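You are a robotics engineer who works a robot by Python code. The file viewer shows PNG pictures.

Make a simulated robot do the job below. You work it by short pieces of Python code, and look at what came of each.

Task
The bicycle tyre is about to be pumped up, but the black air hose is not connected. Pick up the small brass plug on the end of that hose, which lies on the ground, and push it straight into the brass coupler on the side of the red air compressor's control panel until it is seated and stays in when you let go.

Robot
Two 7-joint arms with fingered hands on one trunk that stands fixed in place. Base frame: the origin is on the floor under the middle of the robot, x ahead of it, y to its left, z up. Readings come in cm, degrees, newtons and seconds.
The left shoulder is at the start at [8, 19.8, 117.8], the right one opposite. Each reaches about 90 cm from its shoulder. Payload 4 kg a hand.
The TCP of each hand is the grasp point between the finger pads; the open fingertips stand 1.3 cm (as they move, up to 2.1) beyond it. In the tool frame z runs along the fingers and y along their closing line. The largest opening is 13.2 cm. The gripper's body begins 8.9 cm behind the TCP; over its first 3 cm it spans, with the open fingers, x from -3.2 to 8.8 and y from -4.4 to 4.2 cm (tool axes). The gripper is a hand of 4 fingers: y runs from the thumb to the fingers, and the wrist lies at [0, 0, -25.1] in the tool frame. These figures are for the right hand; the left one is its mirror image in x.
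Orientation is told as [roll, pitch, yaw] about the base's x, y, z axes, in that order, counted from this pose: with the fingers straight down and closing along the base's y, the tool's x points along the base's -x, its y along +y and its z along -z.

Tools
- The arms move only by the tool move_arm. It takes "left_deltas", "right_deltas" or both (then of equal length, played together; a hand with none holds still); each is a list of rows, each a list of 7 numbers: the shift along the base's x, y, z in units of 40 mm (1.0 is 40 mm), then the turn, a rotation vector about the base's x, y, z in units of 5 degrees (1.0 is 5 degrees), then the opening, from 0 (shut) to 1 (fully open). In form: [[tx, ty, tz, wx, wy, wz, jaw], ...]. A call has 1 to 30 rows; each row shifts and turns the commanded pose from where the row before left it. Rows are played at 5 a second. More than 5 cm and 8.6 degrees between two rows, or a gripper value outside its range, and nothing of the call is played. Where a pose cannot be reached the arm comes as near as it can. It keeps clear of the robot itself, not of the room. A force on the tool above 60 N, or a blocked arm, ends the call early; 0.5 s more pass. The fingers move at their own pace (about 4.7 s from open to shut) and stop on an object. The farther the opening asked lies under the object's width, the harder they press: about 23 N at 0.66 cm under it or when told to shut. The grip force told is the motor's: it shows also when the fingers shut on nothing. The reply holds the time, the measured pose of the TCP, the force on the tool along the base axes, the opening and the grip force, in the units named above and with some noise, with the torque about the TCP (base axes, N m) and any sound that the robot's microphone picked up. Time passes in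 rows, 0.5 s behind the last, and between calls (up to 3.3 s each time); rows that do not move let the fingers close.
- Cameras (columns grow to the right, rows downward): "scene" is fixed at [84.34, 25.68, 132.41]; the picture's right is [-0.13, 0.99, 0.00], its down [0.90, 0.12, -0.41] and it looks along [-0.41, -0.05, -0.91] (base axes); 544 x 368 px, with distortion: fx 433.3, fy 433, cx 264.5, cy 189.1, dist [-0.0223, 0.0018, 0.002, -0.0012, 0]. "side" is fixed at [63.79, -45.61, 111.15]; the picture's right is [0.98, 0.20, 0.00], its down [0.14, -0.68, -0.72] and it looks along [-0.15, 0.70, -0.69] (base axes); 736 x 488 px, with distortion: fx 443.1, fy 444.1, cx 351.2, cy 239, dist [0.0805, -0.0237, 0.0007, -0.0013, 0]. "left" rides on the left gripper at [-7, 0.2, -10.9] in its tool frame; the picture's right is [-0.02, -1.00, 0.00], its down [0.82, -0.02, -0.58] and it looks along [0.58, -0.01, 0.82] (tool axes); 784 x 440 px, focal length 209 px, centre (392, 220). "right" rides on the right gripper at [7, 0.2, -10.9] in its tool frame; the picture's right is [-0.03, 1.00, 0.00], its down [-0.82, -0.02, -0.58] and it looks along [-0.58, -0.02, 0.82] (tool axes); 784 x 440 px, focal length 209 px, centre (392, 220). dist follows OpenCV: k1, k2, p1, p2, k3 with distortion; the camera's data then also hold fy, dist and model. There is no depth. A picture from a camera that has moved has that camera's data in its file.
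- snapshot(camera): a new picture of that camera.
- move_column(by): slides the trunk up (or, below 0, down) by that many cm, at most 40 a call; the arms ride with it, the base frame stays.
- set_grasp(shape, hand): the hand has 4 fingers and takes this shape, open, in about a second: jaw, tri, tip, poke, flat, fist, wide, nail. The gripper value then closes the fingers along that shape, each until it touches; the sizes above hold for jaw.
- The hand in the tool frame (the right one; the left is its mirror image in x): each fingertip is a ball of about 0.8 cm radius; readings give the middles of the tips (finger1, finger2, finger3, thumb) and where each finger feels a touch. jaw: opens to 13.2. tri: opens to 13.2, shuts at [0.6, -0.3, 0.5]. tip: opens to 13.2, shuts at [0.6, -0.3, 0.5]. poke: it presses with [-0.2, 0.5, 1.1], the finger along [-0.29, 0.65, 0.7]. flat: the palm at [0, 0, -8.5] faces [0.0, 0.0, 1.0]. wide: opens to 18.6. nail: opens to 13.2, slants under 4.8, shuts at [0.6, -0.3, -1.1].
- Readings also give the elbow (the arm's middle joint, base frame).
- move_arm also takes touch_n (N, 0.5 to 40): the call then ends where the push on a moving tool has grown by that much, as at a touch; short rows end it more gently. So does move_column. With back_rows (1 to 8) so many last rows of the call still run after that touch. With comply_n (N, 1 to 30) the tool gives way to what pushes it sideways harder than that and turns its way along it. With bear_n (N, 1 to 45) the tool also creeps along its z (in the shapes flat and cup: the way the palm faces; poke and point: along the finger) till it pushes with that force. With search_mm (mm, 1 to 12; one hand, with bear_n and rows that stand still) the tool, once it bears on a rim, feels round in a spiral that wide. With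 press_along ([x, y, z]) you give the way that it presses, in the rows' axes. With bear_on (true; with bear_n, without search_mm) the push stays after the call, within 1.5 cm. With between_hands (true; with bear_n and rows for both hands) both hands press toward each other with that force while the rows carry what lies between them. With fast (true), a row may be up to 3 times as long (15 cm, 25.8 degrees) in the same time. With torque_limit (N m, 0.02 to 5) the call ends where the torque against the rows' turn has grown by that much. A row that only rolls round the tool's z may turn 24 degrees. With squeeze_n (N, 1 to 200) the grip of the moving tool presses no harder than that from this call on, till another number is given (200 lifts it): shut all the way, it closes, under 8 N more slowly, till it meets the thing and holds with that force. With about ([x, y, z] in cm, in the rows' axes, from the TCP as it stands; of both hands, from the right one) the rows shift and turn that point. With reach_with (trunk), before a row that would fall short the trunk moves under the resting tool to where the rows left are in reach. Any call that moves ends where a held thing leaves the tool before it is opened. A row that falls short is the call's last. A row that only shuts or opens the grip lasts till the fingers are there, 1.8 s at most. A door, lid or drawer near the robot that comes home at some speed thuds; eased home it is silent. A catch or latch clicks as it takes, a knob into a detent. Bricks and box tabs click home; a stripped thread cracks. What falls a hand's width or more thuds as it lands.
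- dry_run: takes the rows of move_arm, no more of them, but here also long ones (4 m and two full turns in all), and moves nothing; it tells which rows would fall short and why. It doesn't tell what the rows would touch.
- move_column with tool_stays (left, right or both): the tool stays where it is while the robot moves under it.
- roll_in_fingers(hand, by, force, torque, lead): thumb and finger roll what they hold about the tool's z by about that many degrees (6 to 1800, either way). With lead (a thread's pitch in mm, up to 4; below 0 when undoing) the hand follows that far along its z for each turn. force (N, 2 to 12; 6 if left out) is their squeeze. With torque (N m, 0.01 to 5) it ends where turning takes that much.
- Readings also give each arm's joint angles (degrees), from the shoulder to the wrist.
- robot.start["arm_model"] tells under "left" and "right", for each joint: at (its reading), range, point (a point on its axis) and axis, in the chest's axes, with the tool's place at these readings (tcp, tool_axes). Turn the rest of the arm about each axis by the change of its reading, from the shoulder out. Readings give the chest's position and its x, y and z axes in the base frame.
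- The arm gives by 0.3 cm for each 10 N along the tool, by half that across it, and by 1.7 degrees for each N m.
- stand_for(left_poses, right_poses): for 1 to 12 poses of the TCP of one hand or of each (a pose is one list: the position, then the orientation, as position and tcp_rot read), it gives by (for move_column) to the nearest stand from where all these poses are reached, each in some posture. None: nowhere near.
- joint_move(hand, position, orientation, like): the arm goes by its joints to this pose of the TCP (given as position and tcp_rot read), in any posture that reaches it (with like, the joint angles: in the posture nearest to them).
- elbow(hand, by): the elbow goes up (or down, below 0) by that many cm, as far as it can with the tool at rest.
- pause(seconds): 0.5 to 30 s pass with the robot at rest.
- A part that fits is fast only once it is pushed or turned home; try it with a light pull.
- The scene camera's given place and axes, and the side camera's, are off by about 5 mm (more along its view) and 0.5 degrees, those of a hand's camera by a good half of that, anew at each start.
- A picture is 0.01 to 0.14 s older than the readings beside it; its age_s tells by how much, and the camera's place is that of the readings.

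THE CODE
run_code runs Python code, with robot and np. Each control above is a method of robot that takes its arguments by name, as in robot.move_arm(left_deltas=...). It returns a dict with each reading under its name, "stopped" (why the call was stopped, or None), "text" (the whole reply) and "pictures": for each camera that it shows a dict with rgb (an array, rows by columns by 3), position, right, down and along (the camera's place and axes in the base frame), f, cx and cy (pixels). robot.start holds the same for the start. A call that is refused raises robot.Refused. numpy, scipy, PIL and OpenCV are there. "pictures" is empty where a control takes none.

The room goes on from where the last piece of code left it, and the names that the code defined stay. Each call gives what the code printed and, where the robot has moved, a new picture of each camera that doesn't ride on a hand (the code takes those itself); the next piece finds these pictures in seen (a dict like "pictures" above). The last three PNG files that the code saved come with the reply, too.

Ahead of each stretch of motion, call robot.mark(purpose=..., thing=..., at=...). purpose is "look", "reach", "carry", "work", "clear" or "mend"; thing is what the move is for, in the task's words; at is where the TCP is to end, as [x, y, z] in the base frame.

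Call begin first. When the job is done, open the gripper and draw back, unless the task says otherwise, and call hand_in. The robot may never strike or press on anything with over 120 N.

Request:
begin()

```text
The code runs in /workdir/runs/start0.
time_s: 0.0
left_position: [39.49, 29.45, 76.59]
left_tcp_rot: [0.1, 0.1, 0.0]
left_contact_force: [-0.1, -0.7, 0.0]
left_ft_torque: [-0.02, -0.02, 0.03]
left_width: 13.19
left_grasp_force: 0.1
left_shape: jaw
left_fingertips: [[-1.74, 7.4, 0.48], [1.82, 7.32, 0.51], [1.85, -7.47, 0.46], [-1.77, -7.45, 0.49]]
left_joint angles: [17.1, -39.1, 79.8, 70.3, 57.2, -144.3, 130.1]
left_elbow: [10.85, 20.88, 94.1]
right_position: [38.11, -7.77, 77.29]
right_tcp_rot: [0.1, 0.1, 0.0]
right_contact_force: [0.3, 0.3, 1.3]
right_ft_torque: [-0.04, 0.01, 0.02]
right_width: 13.19
right_grasp_force: 0.1
right_shape: jaw
right_fingertips: [[1.83, 7.44, 0.55], [-1.84, 7.4, 0.55], [-1.84, -7.36, 0.52], [1.8, -7.34, 0.46]]
right_joint angles: [-21.9, -30.9, 64.5, 84.3, 106.4, 163.2, 38.4]
right_elbow: [11.52, -18.37, 91.34]
trunk travel left (down, up): [-58.7, 25.3]
chest position: [0.09, 0.05, 117.79]
chest axes: [[1.0, -0.0002, -0.0012], [0.0002, 1.0, -0.0004], [0.0012, 0.0004, 1.0]]
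at 0 s; pictures: scene, side
```

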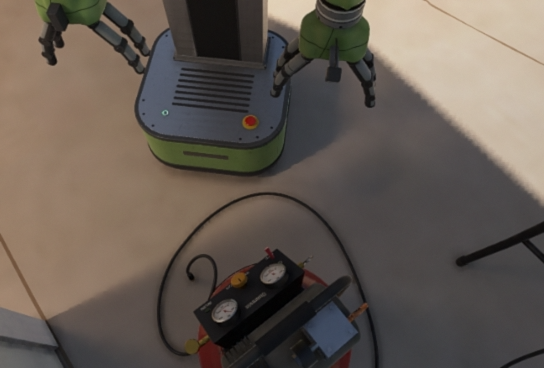

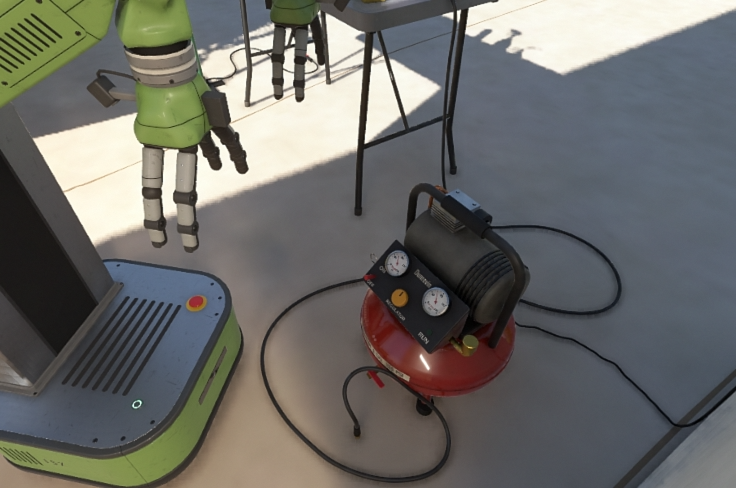

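```python
from PIL import Image
import cv2
print(robot.start.keys())
P=robot.start['pictures']
for k,v in P.items(): print(k,{a:b for a,b in v.items() if a!='rgb'})
def crop(p,box,s,name):
    im=Image.fromarray(p['rgb']).crop(box); im=im.resize((im.width*s,im.height*s),Image.BICUBIC); im.save(name)
crop(P['scene'],(140,220,380,368),5,'a.png')
crop(P['side'],(320,230,540,460),5,'b.png')
r=robot.snapshot(camera='right'); print(r['text'])
crop(r['pictures']['right'],(0,0,784,440),2,'c.png')
print(robot.start['arm_model'])
```

```text
dict_keys(['stopped', 'text', 'time_s', 'left_position', 'left_tcp_rot', 'left_contact_force', 'left_ft_torque', 'left_width', 'left_grasp_force', 'left_shape', 'left_fingertips', 'left_joint angles', 'left_elbow', 'right_position', 'right_tcp_rot', 'right_contact_force', 'right_ft_torque', 'right_width', 'right_grasp_force', 'right_shape', 'right_fingertips', 'right_joint angles', 'right_elbow', 'trunk travel left (down, up)', 'chest position', 'chest axes', 'pictures', 'arm_model'])
scene {'position': array([ 84.34,  25.68, 132.41]), 'right': array([-0.1282,  0.9917,  0.    ]), 'down': array([ 0.9025,  0.1167, -0.4146]), 'along': array([-0.4112, -0.0532, -0.91  ]), 'f': 433.3, 'cx': 264.5, 'cy': 189.1, 'fy': 433.0, 'dist': array([-0.0223,  0.0018,  0.002 , -0.0012,  0.    ]), 'model': 'radial', 'age_s': 0.094}
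right {'position': array([31.16, -7.37, 88.14]), 'right': array([0.0267, 0.9997, 0.0011]), 'down': array([ 0.8164, -0.0224,  0.5771]), 'along': array([ 0.5769, -0.0146, -0.8167]), 'f': 209.1, 'cx': 392.0, 'cy': 220.0, 'age_s': 0.091}
left {'position': array([46.45, 29.46, 87.58]), 'right': array([ 2.570e-02, -9.997e-01,  7.000e-04]), 'down': array([-0.8152, -0.0205,  0.5788]), 'along': array([-0.5786, -0.0155, -0.8155]), 'f': 209.1, 'cx': 392.0, 'cy': 220.0, 'age_s': 0.096}
side {'position': array([ 63.79, -45.61, 111.15]), 'right': array([0.979 , 0.2041, 0.    ]), 'down': array([ 0.1416, -0.6792, -0.7202]), 'along': array([-0.147 ,  0.705 , -0.6938]), 'f': 443.1, 'cx': 351.2, 'cy': 239.0, 'fy': 444.1, 'dist': array([ 0.0805, -0.0237,  0.0007, -0.0013,  0.    ]), 'model': 'radial', 'age_s': 0.094}
taken
{'left': {'at': [17.07, -39.06, 79.76, 70.33, 57.23, -144.32, 130.14], 'range': [[-107.0, 107.0], [-66.0, 124.0], [-26.0, 95.0], [2.0, 147.0], [-164.0, 164.0], [-164.0, 164.0], [-172.0, 172.0]], 'point': [[7.84, 19.7, 10.04], [7.86, 19.71, 0.03], [-2.24, 16.61, -13.02], [10.85, 20.63, -23.39], [20.8, 23.68, -23.23], [39.3, 29.36, -15.76], [39.31, 29.37, -22.76]], 'axis': [[-0.0012, -0.0004, 1.0], [0.2935, -0.956, 0.0], [0.2935, -0.956, 0.0], [0.2935, -0.956, 0.0], [-0.8918, -0.2738, -0.3603], [-0.5592, -0.6621, 0.499], [-0.0014, -0.0006, 1.0]], 'slides': [False, False, False, False, False, False, False], 'tcp': [39.34, 29.38, -40.89], 'tool_axes': [[-1.0, 0.0003, -0.0014], [0.0004, 1.0, 0.0006], [0.0014, 0.0006, -1.0]]}, 'right': {'at': [-21.9, -30.9, 64.5, 84.31, 106.44, 163.23, 38.37], 'range': [[-107.0, 107.0], [-66.0, 124.0], [-26.0, 95.0], [2.0, 147.0], [-164.0, 164.0], [-164.0, 164.0], [-172.0, 172.0]], 'point': [[7.84, -19.8, 10.02], [7.86, -19.8, 0.02], [-0.13, -23.01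, -14.41], [11.29, -18.42, -26.38], [20.86, -14.57, -24.98], [37.86, -7.74, -15.25], [37.87, -7.73, -22.25]], 'axis': [[0.0012, 0.0004, -1.0], [0.373, -0.9278, 0.0001], [0.373, -0.9278, 0.0001], [0.373, -0.9278, 0.0001], [0.8193, 0.3295, 0.4692], [0.68, 0.5375, -0.4988], [0.0015, 0.0008, -1.0]], 'slides': [False, False, False, False, False, False, False], 'tcp': [37.9, -7.72, -40.38], 'tool_axes': [[-1.0, 0.0006, -0.0014], [0.0006, 1.0, 0.0008], [0.0015, 0.0008, -1.0]]}}
at 0 s; pictures: a.png, b.png, c.png
```

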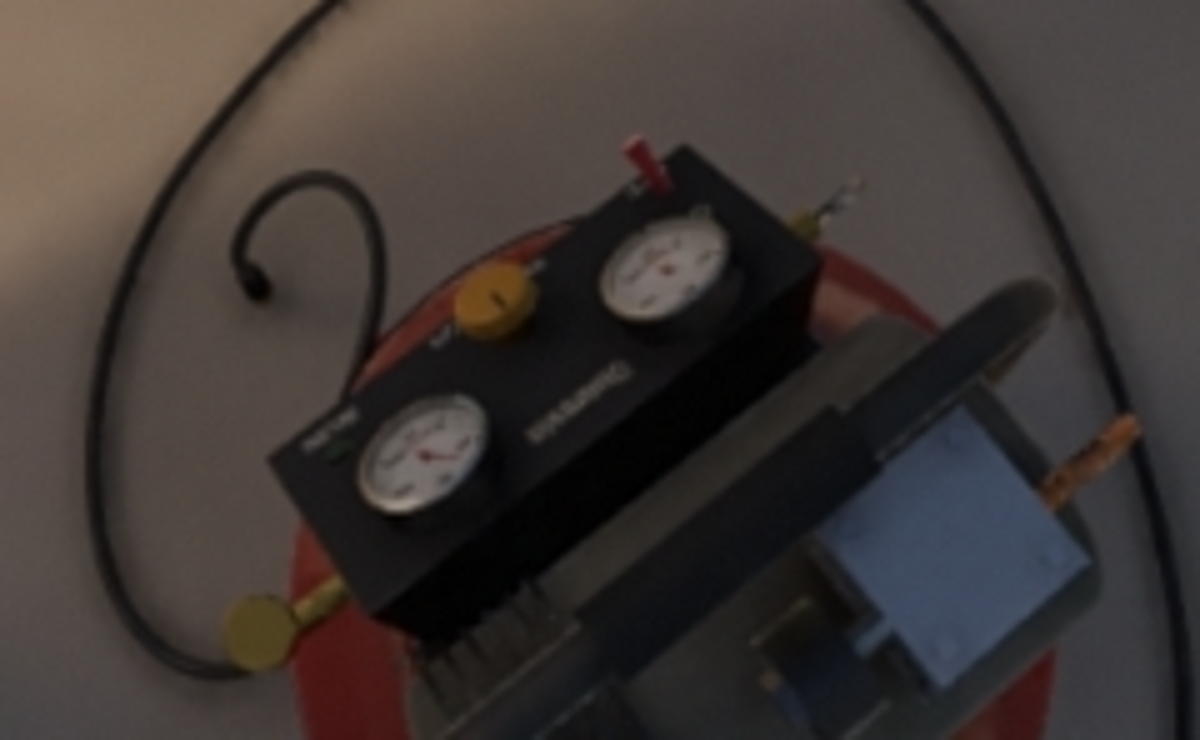

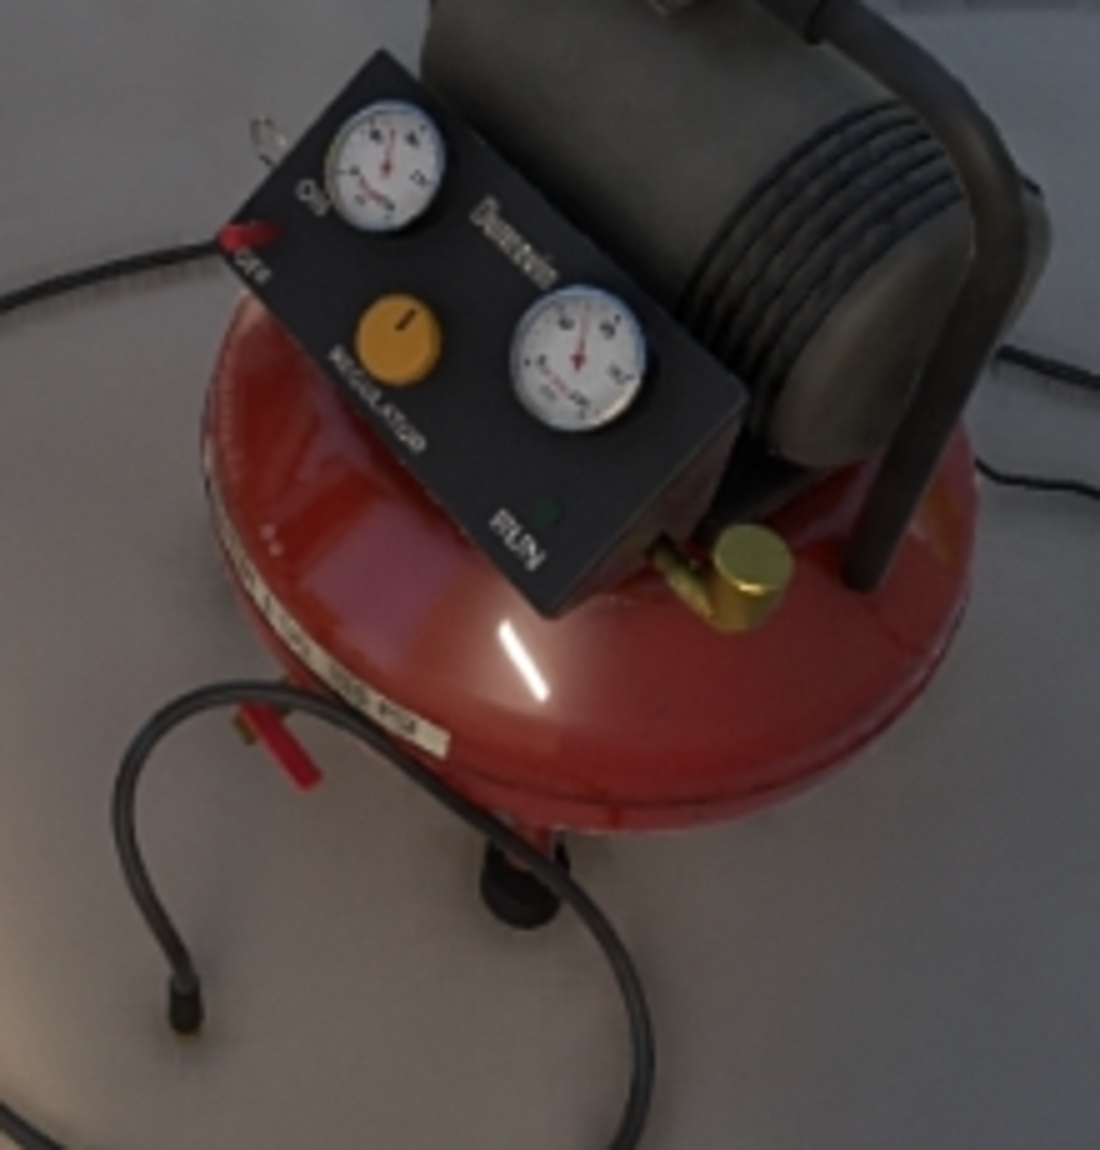

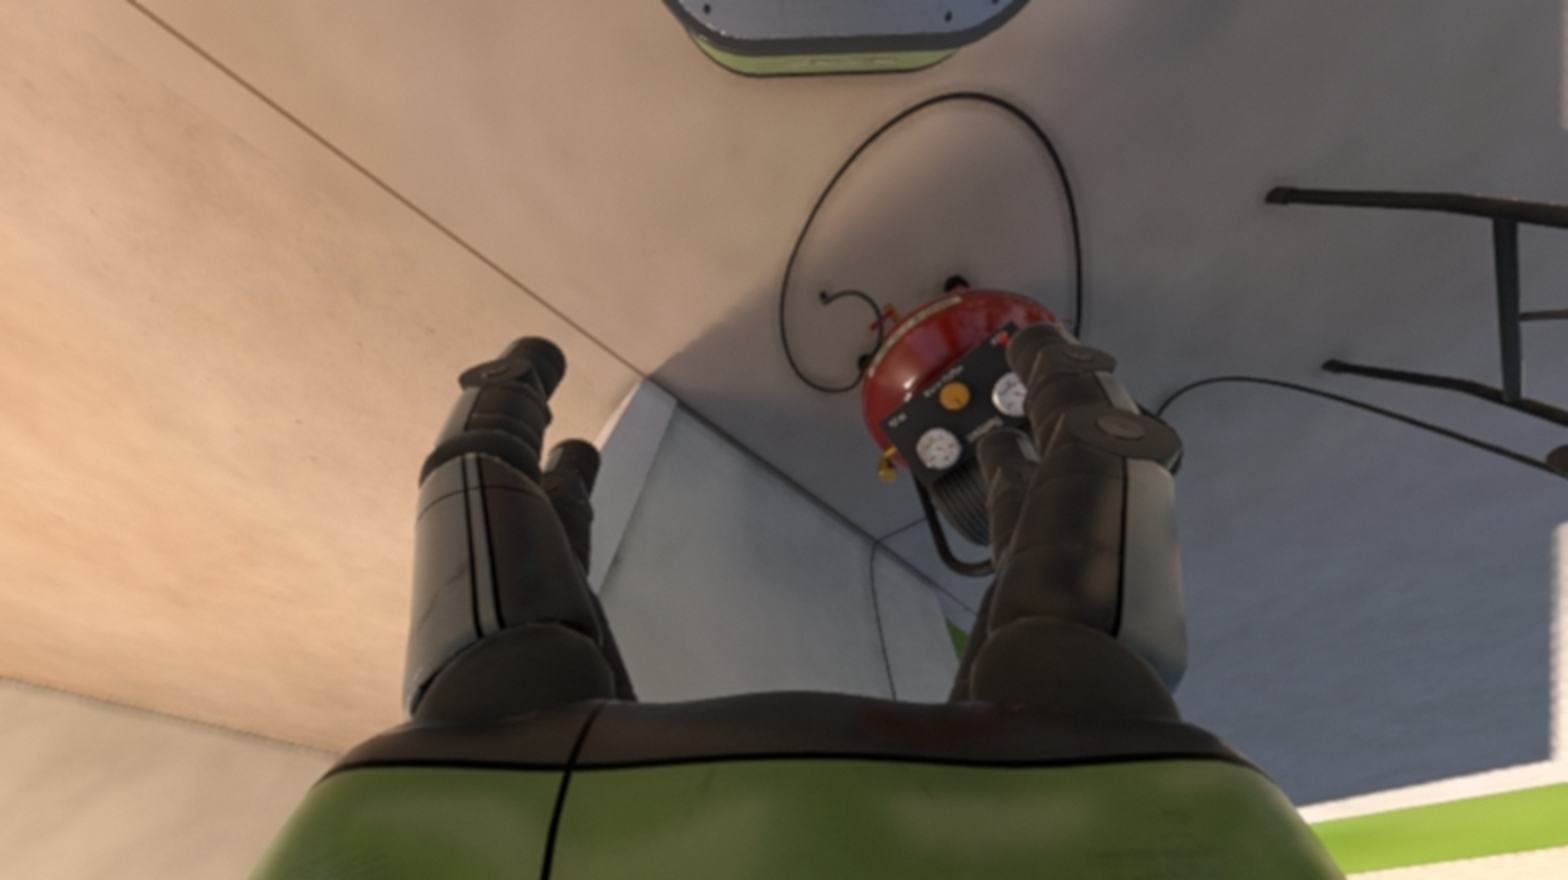

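```python
def ray(p,u,v):
    if 'dist' in p:
        K=np.array([[p['f'],0,p['cx']],[0,p['fy'],p['cy']],[0,0,1]])
        x,y=cv2.undistortPoints(np.array([[[u,v]]],float),K,np.array(p['dist']))[0,0]
    else:
        x,y=(u-p['cx'])/p['f'],(v-p['cy'])/p['f']
    d=p['along']+x*p['right']+y*p['down']
    return np.array(p['position'],float),d/np.linalg.norm(d)
def proj(p,X):
    X=np.atleast_2d(X)-p['position']
    c=np.stack([X@p['right'],X@p['down'],X@p['along']],1)
    K=np.array([[p['f'],0,p['cx']],[0,p.get('fy',p['f']),p['cy']],[0,0,1]])
    return cv2.projectPoints(c,np.zeros(3),np.zeros(3),K,np.array(p.get('dist',np.zeros(5)),float))[0][:,0]
def tri(*obs):
    A=np.zeros((3,3));b=np.zeros(3);rs=[]
    for p,u,v in obs:
        o,d=ray(p,u,v);M=np.eye(3)-np.outer(d,d);A+=M;b+=M@o;rs.append((o,M))
    X=np.linalg.solve(A,b)
    return X.round(2),[round(float(np.linalg.norm(M@(X-o))),2) for o,M in rs]
def onz(p,u,v,z):
    o,d=ray(p,u,v);return o+d*(z-o[2])/d[2]
S,D,R0=P['scene'],P['side'],P['right']
sa=lambda x,y:(S,140+(x+.5)/5-.5,220+(y+.5)/5-.5)
sb=lambda x,y:(D,320+(x+.5)/5-.5,230+(y+.5)/5-.5)
sc=lambda x,y:(R0,(x+.5)/2-.5,(y+.5)/2-.5)
print('coupler top',tri(sa(259,632),sb(752,558)),tri(sa(259,632),sb(752,558),sc(888,474)))
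print('plug',tri(sa(258,290),sb(186,1025)),tri(sa(258,290),sb(186,1025),sc(825,297)))
print('sleeve top',tri(sa(248,272),sb(184,985)))
print('knob',tri(sa(495,297),sb(398,340),sc(955,397)))
def gcrop(p,box,s,name,g=0.6):
    a=(255*(p['rgb']/255.)**g).astype(np.uint8)
    im=Image.fromarray(a).crop(box); im=im.resize((im.width*s,im.height*s),Image.BICUBIC); im.save(name)
def avg(cam,n=8):
    ps=[robot.snapshot(camera=cam)['pictures'][cam] for i in range(n)]
    p=dict(ps[0]);p['rgb']=np.mean([q['rgb'] for q in ps],0).round().astype(np.uint8)
    for k in('position','right','down','along'):p[k]=np.mean([q[k] for q in ps],0)
    return p
S=avg('scene');D=avg('side');R0=avg('right');L0=avg('left')
gcrop(S,(170,240,240,310),14,'a.png')
gcrop(D,(325,360,425,450),11,'b.png')
gcrop(R0,(385,130,475,250),9,'c.png')
```

```text
coupler top (array([77.77,  9.17, 33.1 ]), [0.76, 0.76]) (array([77.74,  9.2 , 32.96]), [0.79, 0.74, 0.07])
plug (array([56.42, -0.35,  0.39]), [0.7, 0.7]) (array([56.61, -0.14,  0.95]), [0.65, 0.87, 0.55])
sleeve top (array([56.29, -0.31,  4.64]), [0.72, 0.72])
knob (array([62.27, 17.04, 33.66]), [0.63, 0.69, 0.18])
at 0 s; pictures: a.png, b.png, c.png
```

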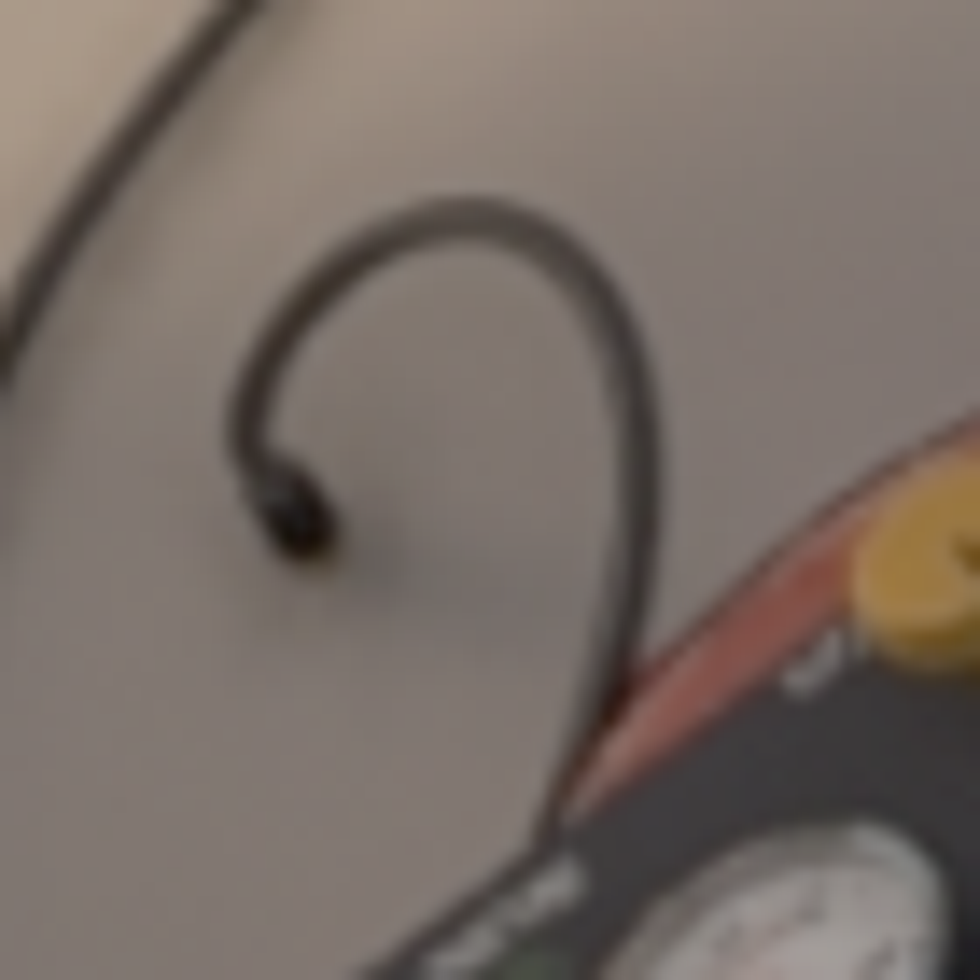

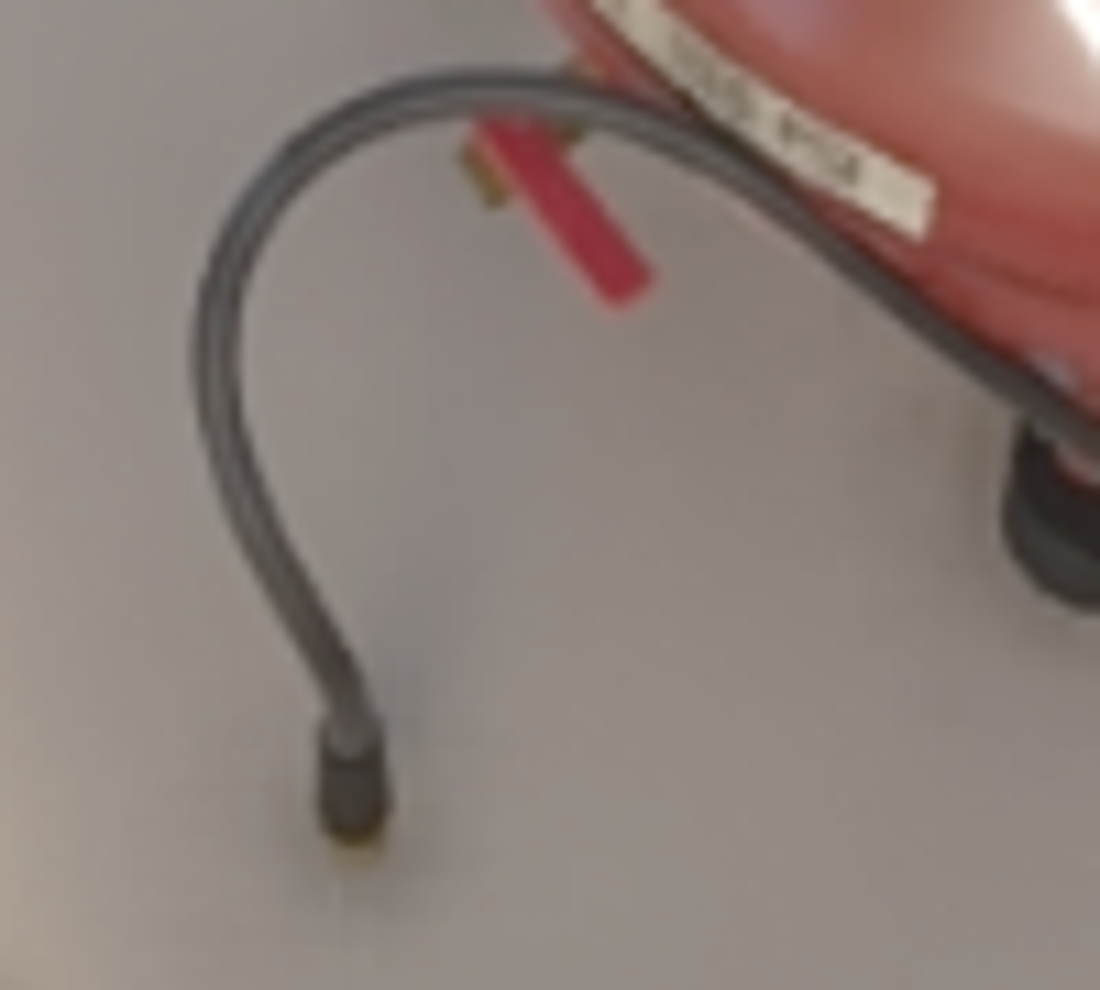

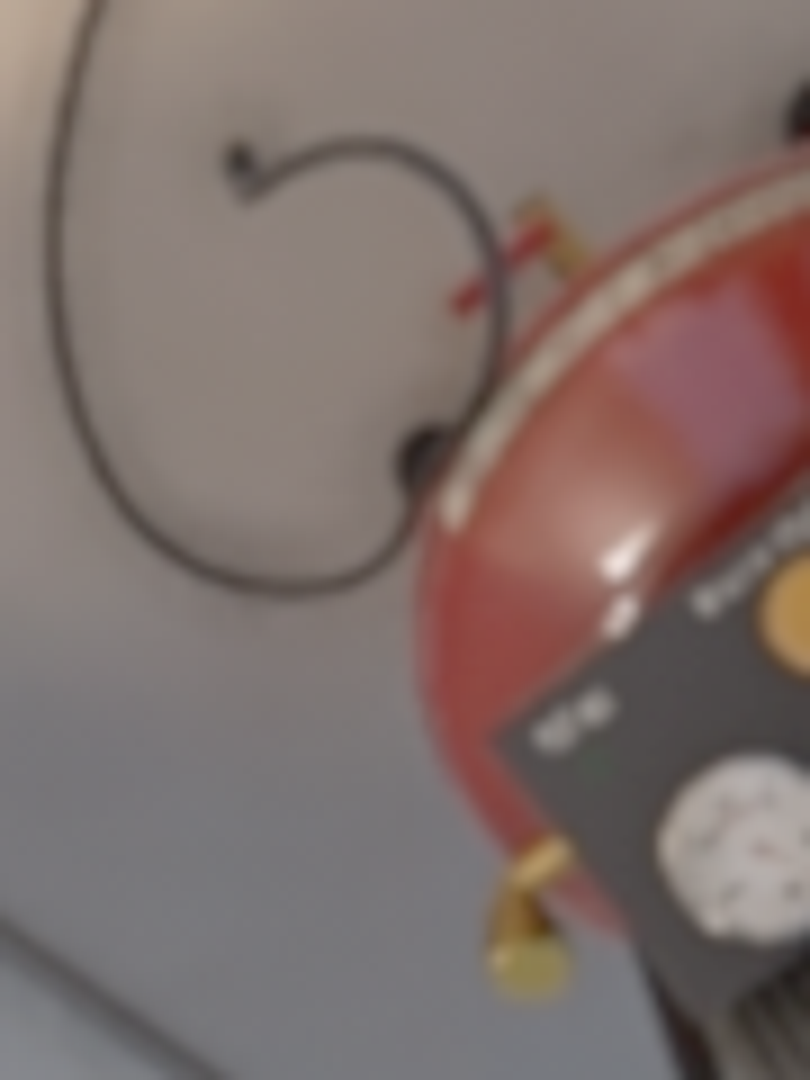

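```python
from scipy.interpolate import splprep,splev
def curve(pts,box,s,n=300):
    a=(np.array(pts,float)+.5)/s-.5+np.array(box)
    t,u=splprep(a.T,s=0);return np.array(splev(np.linspace(0,1,n),t)).T
cD=curve([(352,735),(335,675),(290,595),(240,495),(216,370),(235,250),(300,160),(400,103),(500,88),(620,115),(740,185),(860,275),(980,365),(1090,440)],(325,360),11,28)
cS=curve([(268,490),(246,430),(270,350),(330,275),(400,228),(470,216),(550,250),(610,330),(638,440),(638,560),(615,680),(575,780),(550,840)],(170,240),14)
cR=curve([(243,190),(280,175),(320,152),(370,145),(430,168),(480,225),(500,300),(490,380),(450,450),(410,530),(360,580),(290,592),(200,570)],(385,130),9)
for u,v in cD:
    o,d=ray(D,u,v);ts=np.linspace(90,135,900);X=o+ts[:,None]*d
    e1=np.min(np.linalg.norm(proj(S,X+[-1.3,0,0])[:,None]-cS[None],axis=2),1)
    e2=np.min(np.linalg.norm(proj(R0,X+[-.6,0,0])[:,None]-cR[None],axis=2),1)
    i=np.argmin(e1**2+e2**2);print(X[i].round(1),e1[i].round(1),e2[i].round(1))
gcrop(D,(435,315,505,375),14,'a.png')
gcrop(S,(170,325,230,368),16,'b.png')
gcrop(L0,(0,0,784,440),2,'c.png',.8)
```

```text
[55.8 -0.9  6.6] 0.7 2.8
[55.3 -0.4  7.8] 0.9 2.6
[54.6  0.4  8.3] 0.6 3.2
[53.8  1.1  8.7] 0.9 3.7
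[53.1  1.9  9. ] 1.8 4.3
[52.5  2.5  9.8] 3.6 4.8
[52.1  3.1 10.9] 5.7 4.8
[51.8  3.7 12.3] 7.6 4.4
[51.8  4.2 13.7] 9.1 3.5
[52.   4.8 15.1] 9.7 2.4
[52.5  5.4 16.2] 9.4 1.2
[53.2  6.  17.2] 8.2 0.2
[54.1  6.6 17.9] 6.3 1.2
[55.1  7.1 18.2] 4.0 1.7
[56.2  7.6 18.3] 1.8 1.6
[57.3  8.2 17.7] 0.7 1.0
[58.5  8.7 17. ] 0.3 0.6
[59.6  9.  16.2] 0.3 0.6
[60.7  9.1 15.3] 0.3 0.8
[61.8  9.  14.6] 0.2 1.1
[62.9  8.9 13.8] 0.3 1.3
[64.   8.6 13.3] 0.2 1.3
[65.   8.2 12.9] 0.1 1.4
[66.1  7.9 12.4] 0.2 1.4
[67.1  7.6 11.9] 3.9 1.6
[68.2  7.3 11.5] 8.2 1.8
[69.2  6.9 11.2] 12.6 2.0
[70.3  6.6 10.9] 17.0 2.0
at 0 s; pictures: a.png, b.png, c.png
```

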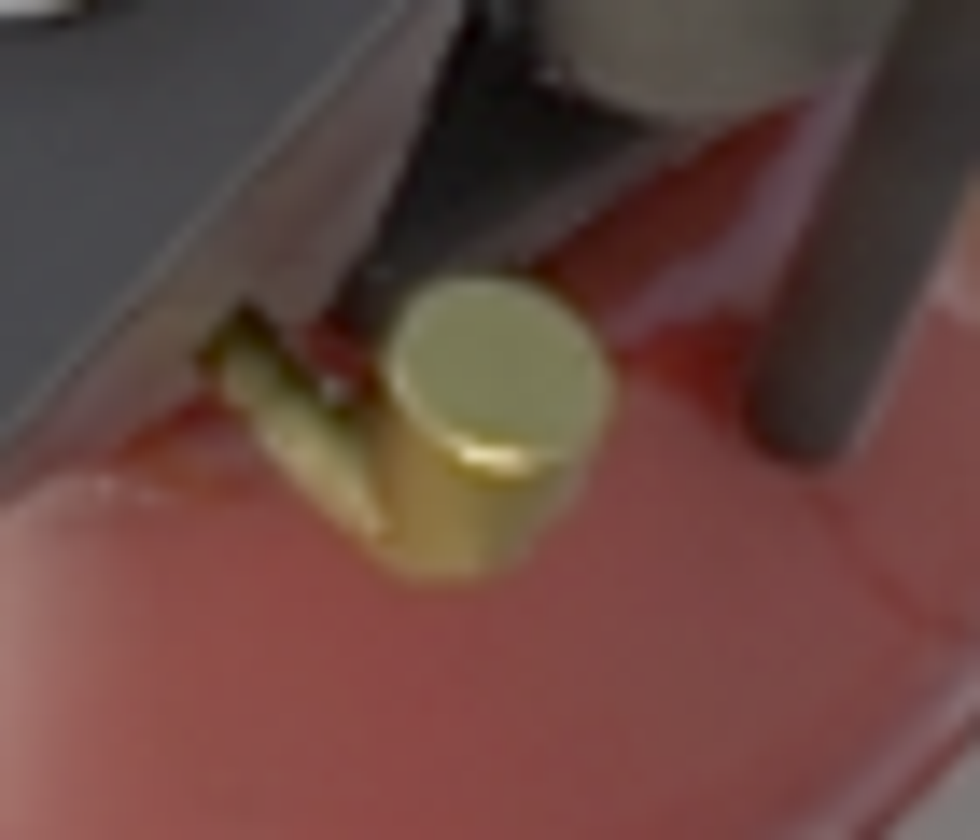

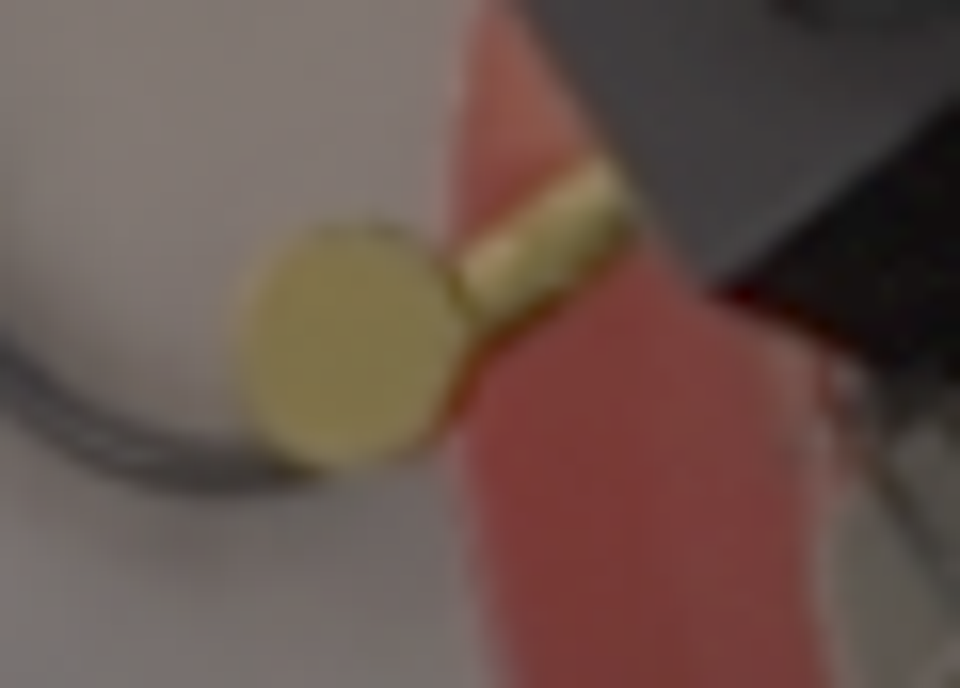

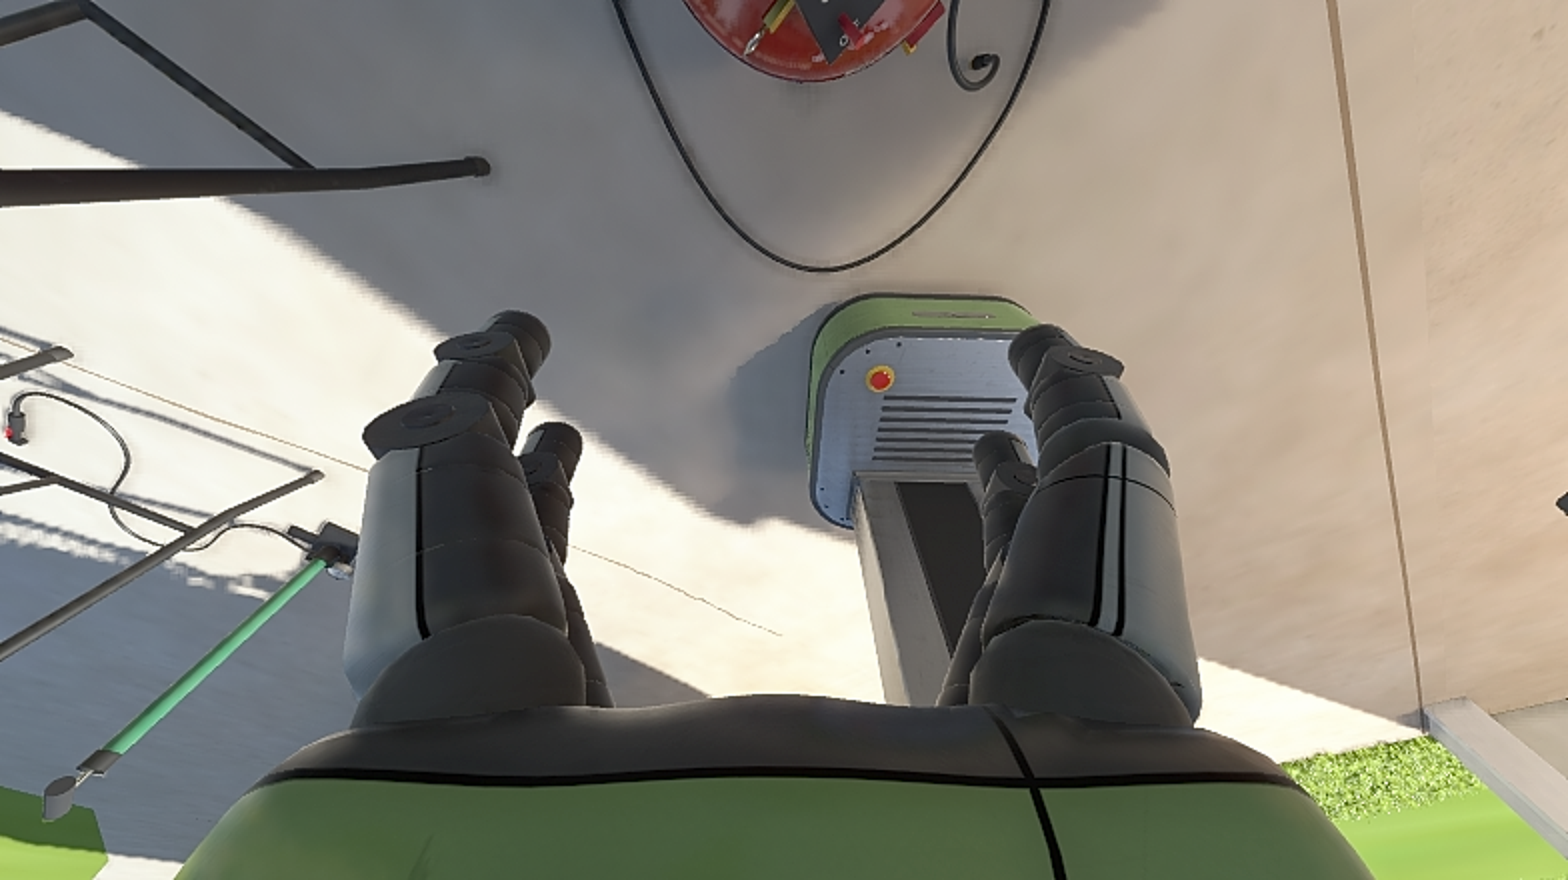

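```python
gcrop(L0,(360,0,530,60),9,'a.png',.8)
gcrop(S,(130,50,300,180),7,'b.png',.7)
gcrop(D,(0,50,260,488),4,'c.png',.7)
```

```text
at 0 s; pictures: a.png, b.png, c.png
```

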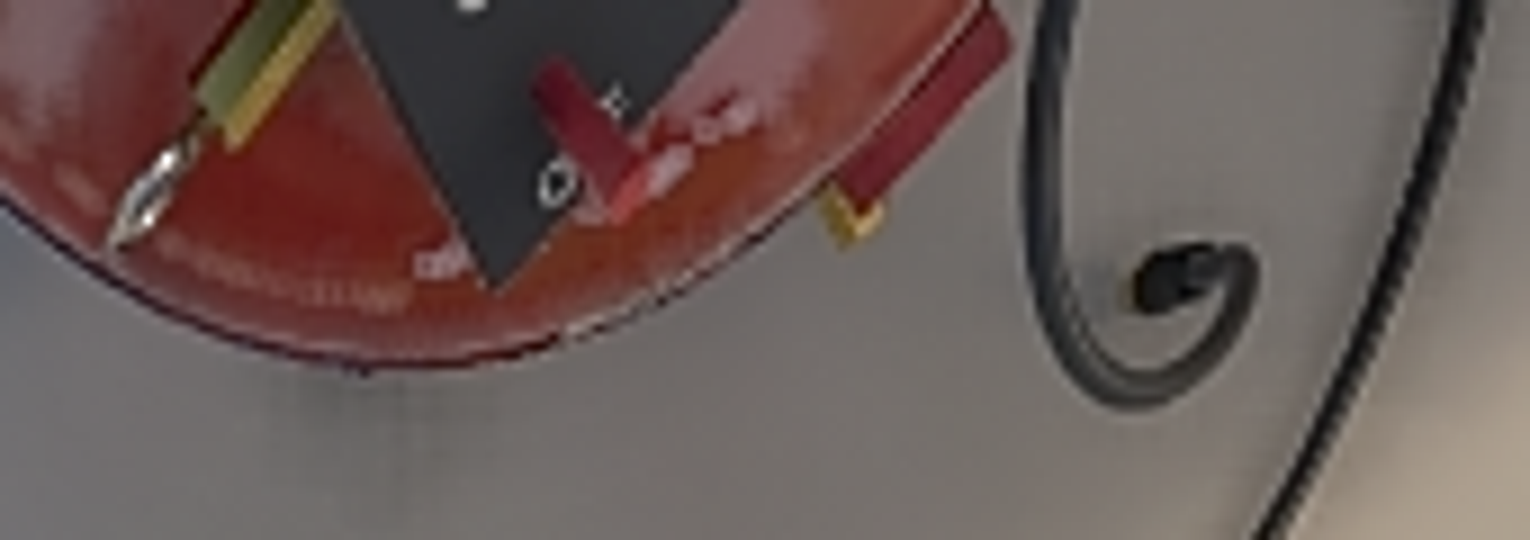

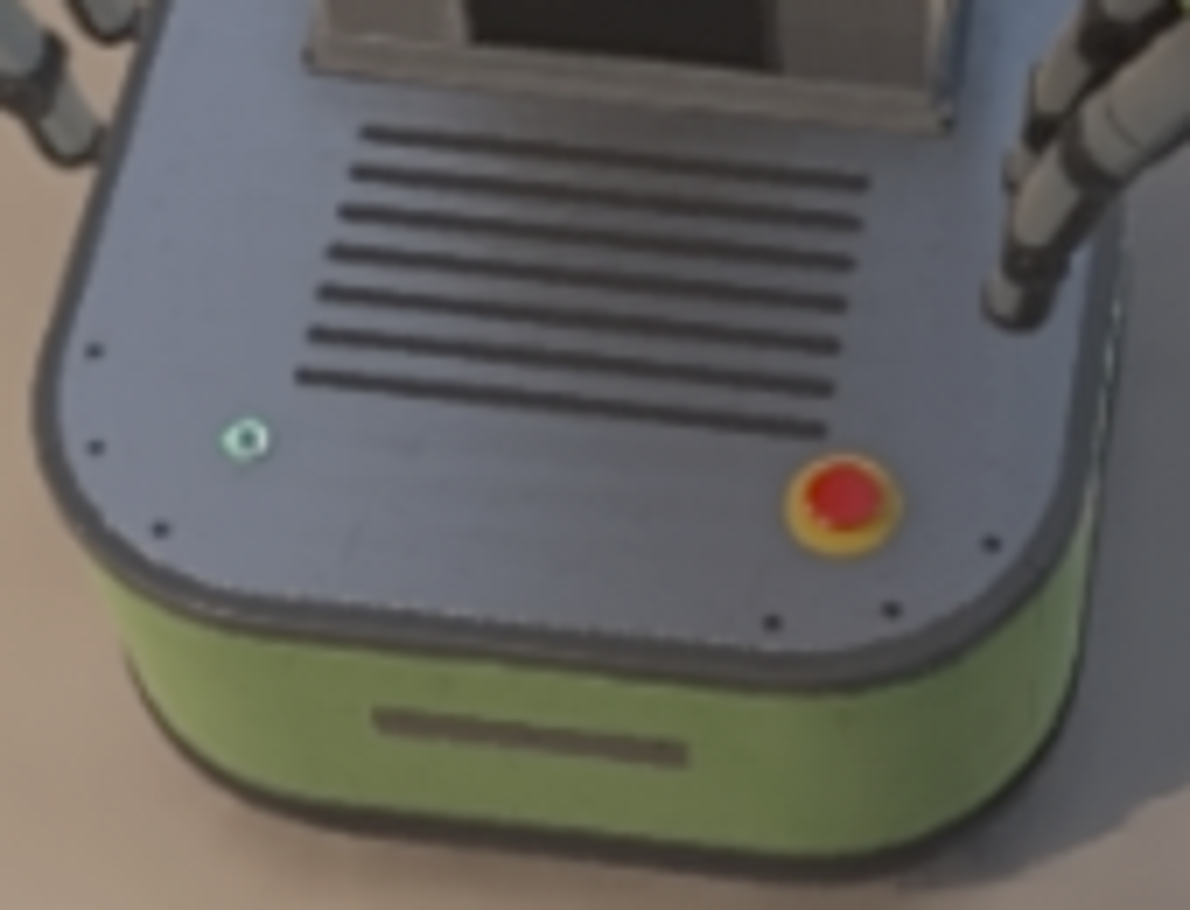

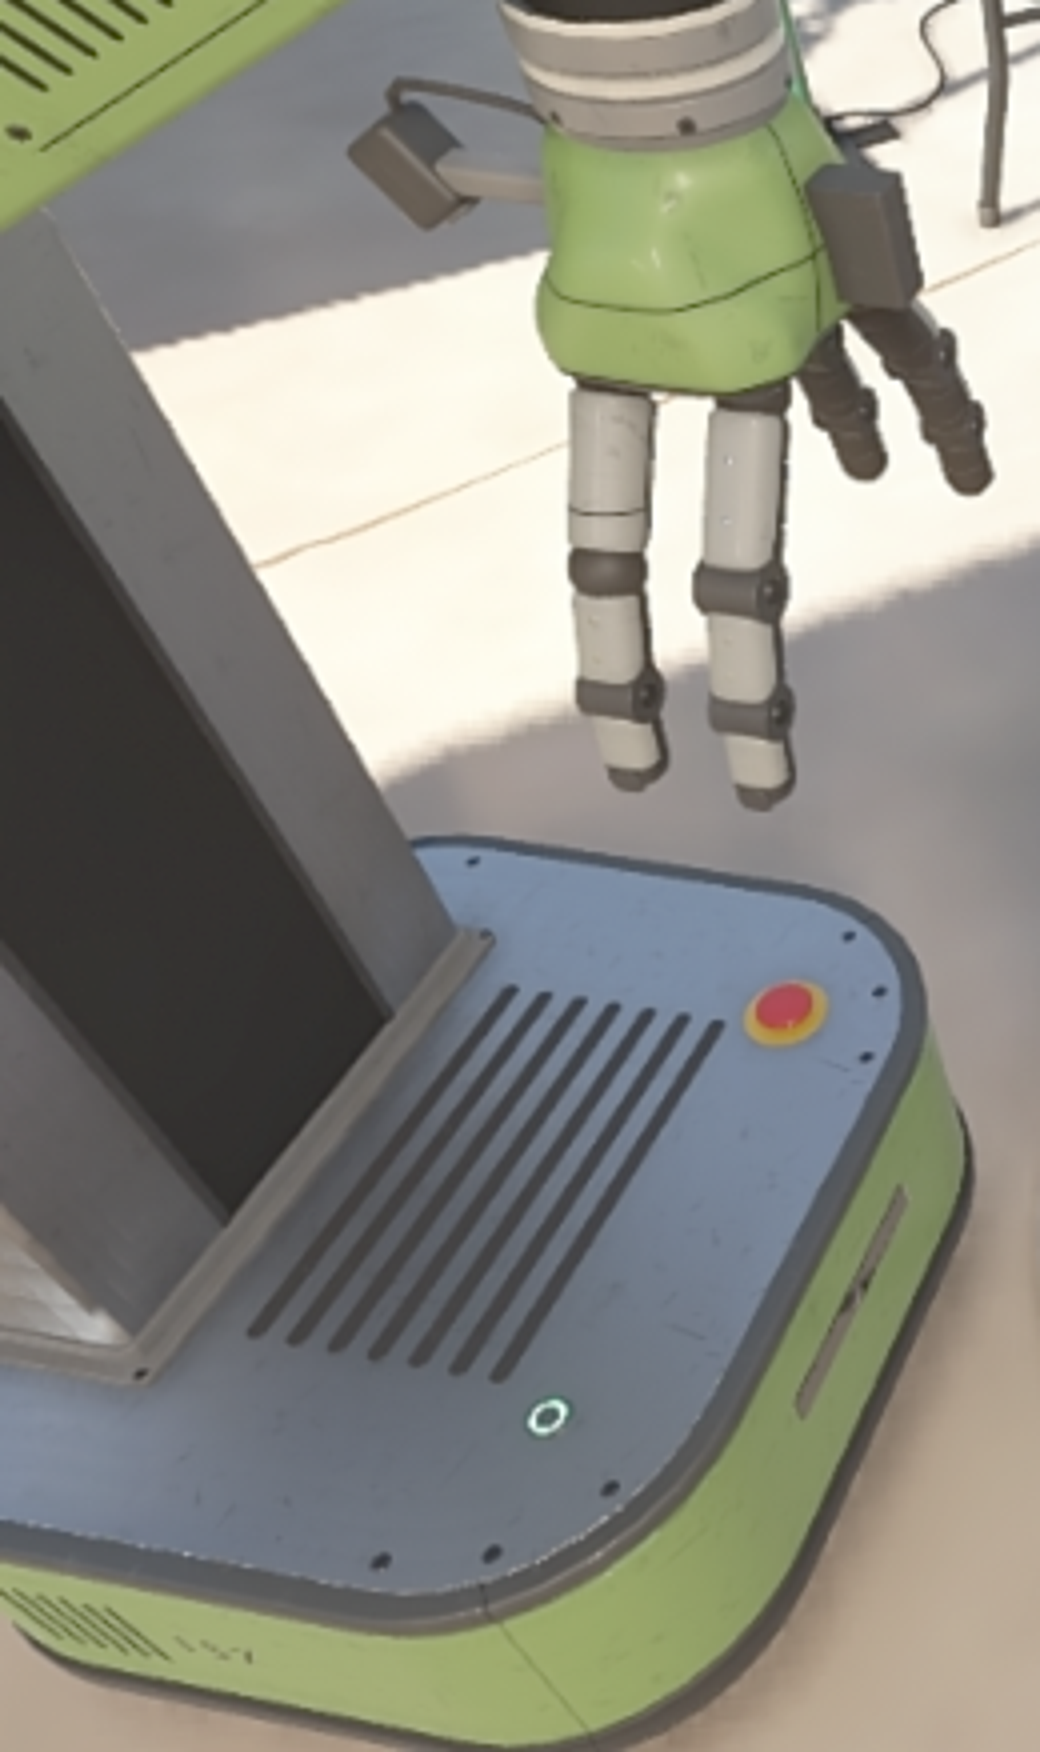

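```python
from scipy.optimize import least_squares
from scipy.spatial.transform import Rotation as Rot
def px(box,s): return lambda x,y:(box[0]+(x)/s-.5,box[1]+(y)/s-.5)
a1=px((140,220),5);b1=px((320,230),5);c1=px((0,0),2);a2=px((130,50),7);b2=px((0,50),4);l2=px((360,0),9);r2=px((385,130),9)
a3=px((170,240),14);b3=px((325,360),11);a4=px((170,325),16);b4=px((435,315),14)
obs={
'led':{'S':a2(245,439),'D':b2(548,1416)},
's1':{'S':a2(94,351),'D':b2(380,1561)},
's2':{'S':a2(95,447),'D':b2(491,1553)},
's3':{'S':a2(161,529),'D':b2(610,1488),'R':c1(707,9)},
's4':{'S':a2(772,623),'D':b2(866,1057),'R':c1(948,17),'L':c1(899,345)},
's5':{'S':a2(892,610),'D':b2(880,991),'L':c1(868,352)},
's6':{'S':a2(991,544),'D':b2(849,936),'L':c1(842,372)},
'coup':{'S':a4(352,345),'D':b4(500,372),'R':r2(530,966)},
'knob':{'S':a1(494,296),'D':b1(398,340),'R':c1(954,397)},
'g1':{'S':a1(424,455),'D':b1(578,359),'R':c1(938,449)},
'g2':{'S':a1(666,270),'D':b1(386,167)},
'pRUN':{'S':a1(268,460),'D':b1(548,616),'R':r2(490,738)},
'pOFF':{'S':a1(685,144),'L':l2(497,296)},
'pTR':{'S':a1(375,615),'D':b1(746,393)},
'pTL':{'S':a1(822,258),'D':b1(381,48)},
'slv':{'S':a3(297,520),'D':b3(353,795),'R':r2(238,162),'L':l2(1172,280)},
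}
cams={'S':S,'D':D,'R':R0,'L':L0}
def adj(p,d):
    q=dict(p);Rm=Rot.from_rotvec(np.radians(d[3:6])).as_matrix()
    q['position']=p['position']+d[:3]
    for k in('right','down','along'):q[k]=Rm@p[k]
    return q
names=list(obs)
X0=np.array([tri(*[(cams[c],*uv) for c,uv in obs[n].items()])[0] for n in names])
def res(x):
    cs={c:adj(cams[c],x[6*i:6*i+6]) for i,c in enumerate('SDRL')};X=dict(zip(names,x[24:].reshape(-1,3)))
    r=[]
    for n in names:
        for c,uv in obs[n].items(): r+=list((proj(cs[c],X[n])[0]-uv)/.4)
    r+=list(x[:12]/np.tile([.5,.5,.5,.4,.4,.4],2))+list(x[12:24]/np.tile([.25]*3+[.25]*3,2))
    for a,b in(('s1','s6'),('s2','s5'),('s3','s4')): r+=list((X[a]*[1,-1,1]-X[b])/.1)
    r+=[(X['s1'][2]-X['s3'][2])/.05]
    return np.array(r)
o=least_squares(res,np.r_[np.zeros(24),X0.ravel()],loss='soft_l1')
print(o.x[:24].reshape(4,6).round(2),np.sqrt(np.mean(o.fun**2)))
XB=dict(zip(names,o.x[24:].reshape(-1,3)))
for n in names:print(n,XB[n].round(2))
dS,dD=o.x[:6],o.x[6:12]
S1,D1,R1,L1=[adj(cams[c],o.x[6*i:6*i+6]) for i,c in enumerate('SDRL')]
cL=curve([(1215,265),(1240,262),(1238,300),(1205,350),(1165,382),(1125,392),(1080,360),(1052,290),(1042,200),(1045,100),(1058,0)],(360,0),9)
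for u,v in cD[:22]:
    o_,d=ray(D1,u,v);ts=np.linspace(90,135,900);X=o_+ts[:,None]*d
    es=[np.min(np.linalg.norm(proj(c,X)[:,None]-cc[None],axis=2),1) for c,cc in((S1,cS),(R1,cR),(L1,cL))]
    i=np.argmin(sum(e**2 for e in es));print(X[i].round(1),[e[i].round(1) for e in es])
print('foot',onz(D1,*b3(356,848),0))
```

```text
[[-0.84  0.44 -0.22  1.   -0.    0.44]
 [ 0.76  1.26 -0.88  0.83 -0.26  0.26]
 [ 0.2   0.69 -0.03  1.14 -0.3   0.58]
 [-0.2   0.53  0.28  1.09  0.4   0.38]] 5.188363435126472
led [ 15.17 -10.93  25.67]
s1 [ 11.63 -18.52  25.47]
s2 [ 16.29 -17.19  25.42]
s3 [ 19.84 -13.41  25.46]
s4 [20.67 12.38 25.43]
s5 [19.29 17.13 25.41]
s6 [15.6  20.67 25.48]
coup [77.84 11.33 33.78]
knob [62.38 18.93 34.43]
g1 [70.02 17.27 37.07]
g2 [60.66 26.5  37.11]
pRUN [70.22  9.59 29.67]
pOFF [52.64 26.59 29.81]
pTR [76.75 16.46 37.7 ]
pTL [59.43 33.23 38.13]
slv [56.76  2.34  2.44]
[56.8  2.1  5.9] [np.float64(0.1), np.float64(0.8), np.float64(0.1)]
[56.4  2.1  8.2] [np.float64(0.1), np.float64(0.4), np.float64(0.1)]
[55.8  2.4  9.6] [np.float64(0.4), np.float64(0.1), np.float64(0.3)]
[55.   2.8 10.6] [np.float64(0.3), np.float64(0.4), np.float64(0.4)]
[54.4  3.3 11.5] [np.float64(0.3), np.float64(0.6), np.float64(0.5)]
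[53.8  4.  12.1] [np.float64(0.4), np.float64(0.4), np.float64(0.6)]
[53.3  4.7 12.9] [np.float64(0.4), np.float64(0.2), np.float64(0.5)]
[53.   5.5 13.7] [np.float64(0.3), np.float64(0.3), np.float64(0.1)]
[52.9  6.5 14.1] [np.float64(0.5), np.float64(0.1), np.float64(0.4)]
[53.   7.6 14.6] [np.float64(0.1), np.float64(0.3), np.float64(0.2)]
[53.3  8.5 15.2] [np.float64(0.2), np.float64(0.3), np.float64(0.2)]
[54.   9.3 15.7] [np.float64(0.3), np.float64(0.1), np.float64(0.3)]
[54.9 10.1 16.1] [np.float64(0.3), np.float64(0.1), np.float64(0.1)]
[55.9 10.6 16.4] [np.float64(0.2), np.float64(0.1), np.float64(0.2)]
[57.  11.1 16.6] [np.float64(0.0), np.float64(0.1), np.float64(0.1)]
[58.2 11.3 16.7] [np.float64(0.1), np.float64(0.2), np.float64(0.0)]
[59.4 11.5 16.5] [np.float64(0.1), np.float64(0.3), np.float64(0.2)]
[60.6 11.5 16.1] [np.float64(0.1), np.float64(0.4), np.float64(0.8)]
[61.7 11.7 15.2] [np.float64(1.4), np.float64(0.3), np.float64(6.5)]
[62.8 11.9 14.1] [np.float64(3.3), np.float64(0.2), np.float64(11.8)]
[63.9 12.  13. ] [np.float64(5.1), np.float64(0.1), np.float64(17.0)]
[64.9 12.  11.9] [np.float64(7.0), np.float64(0.1), np.float64(21.9)]
foot [56.89968459  2.27434414  0.        ]
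at 0 s; pictures: none, as the robot has not moved
```

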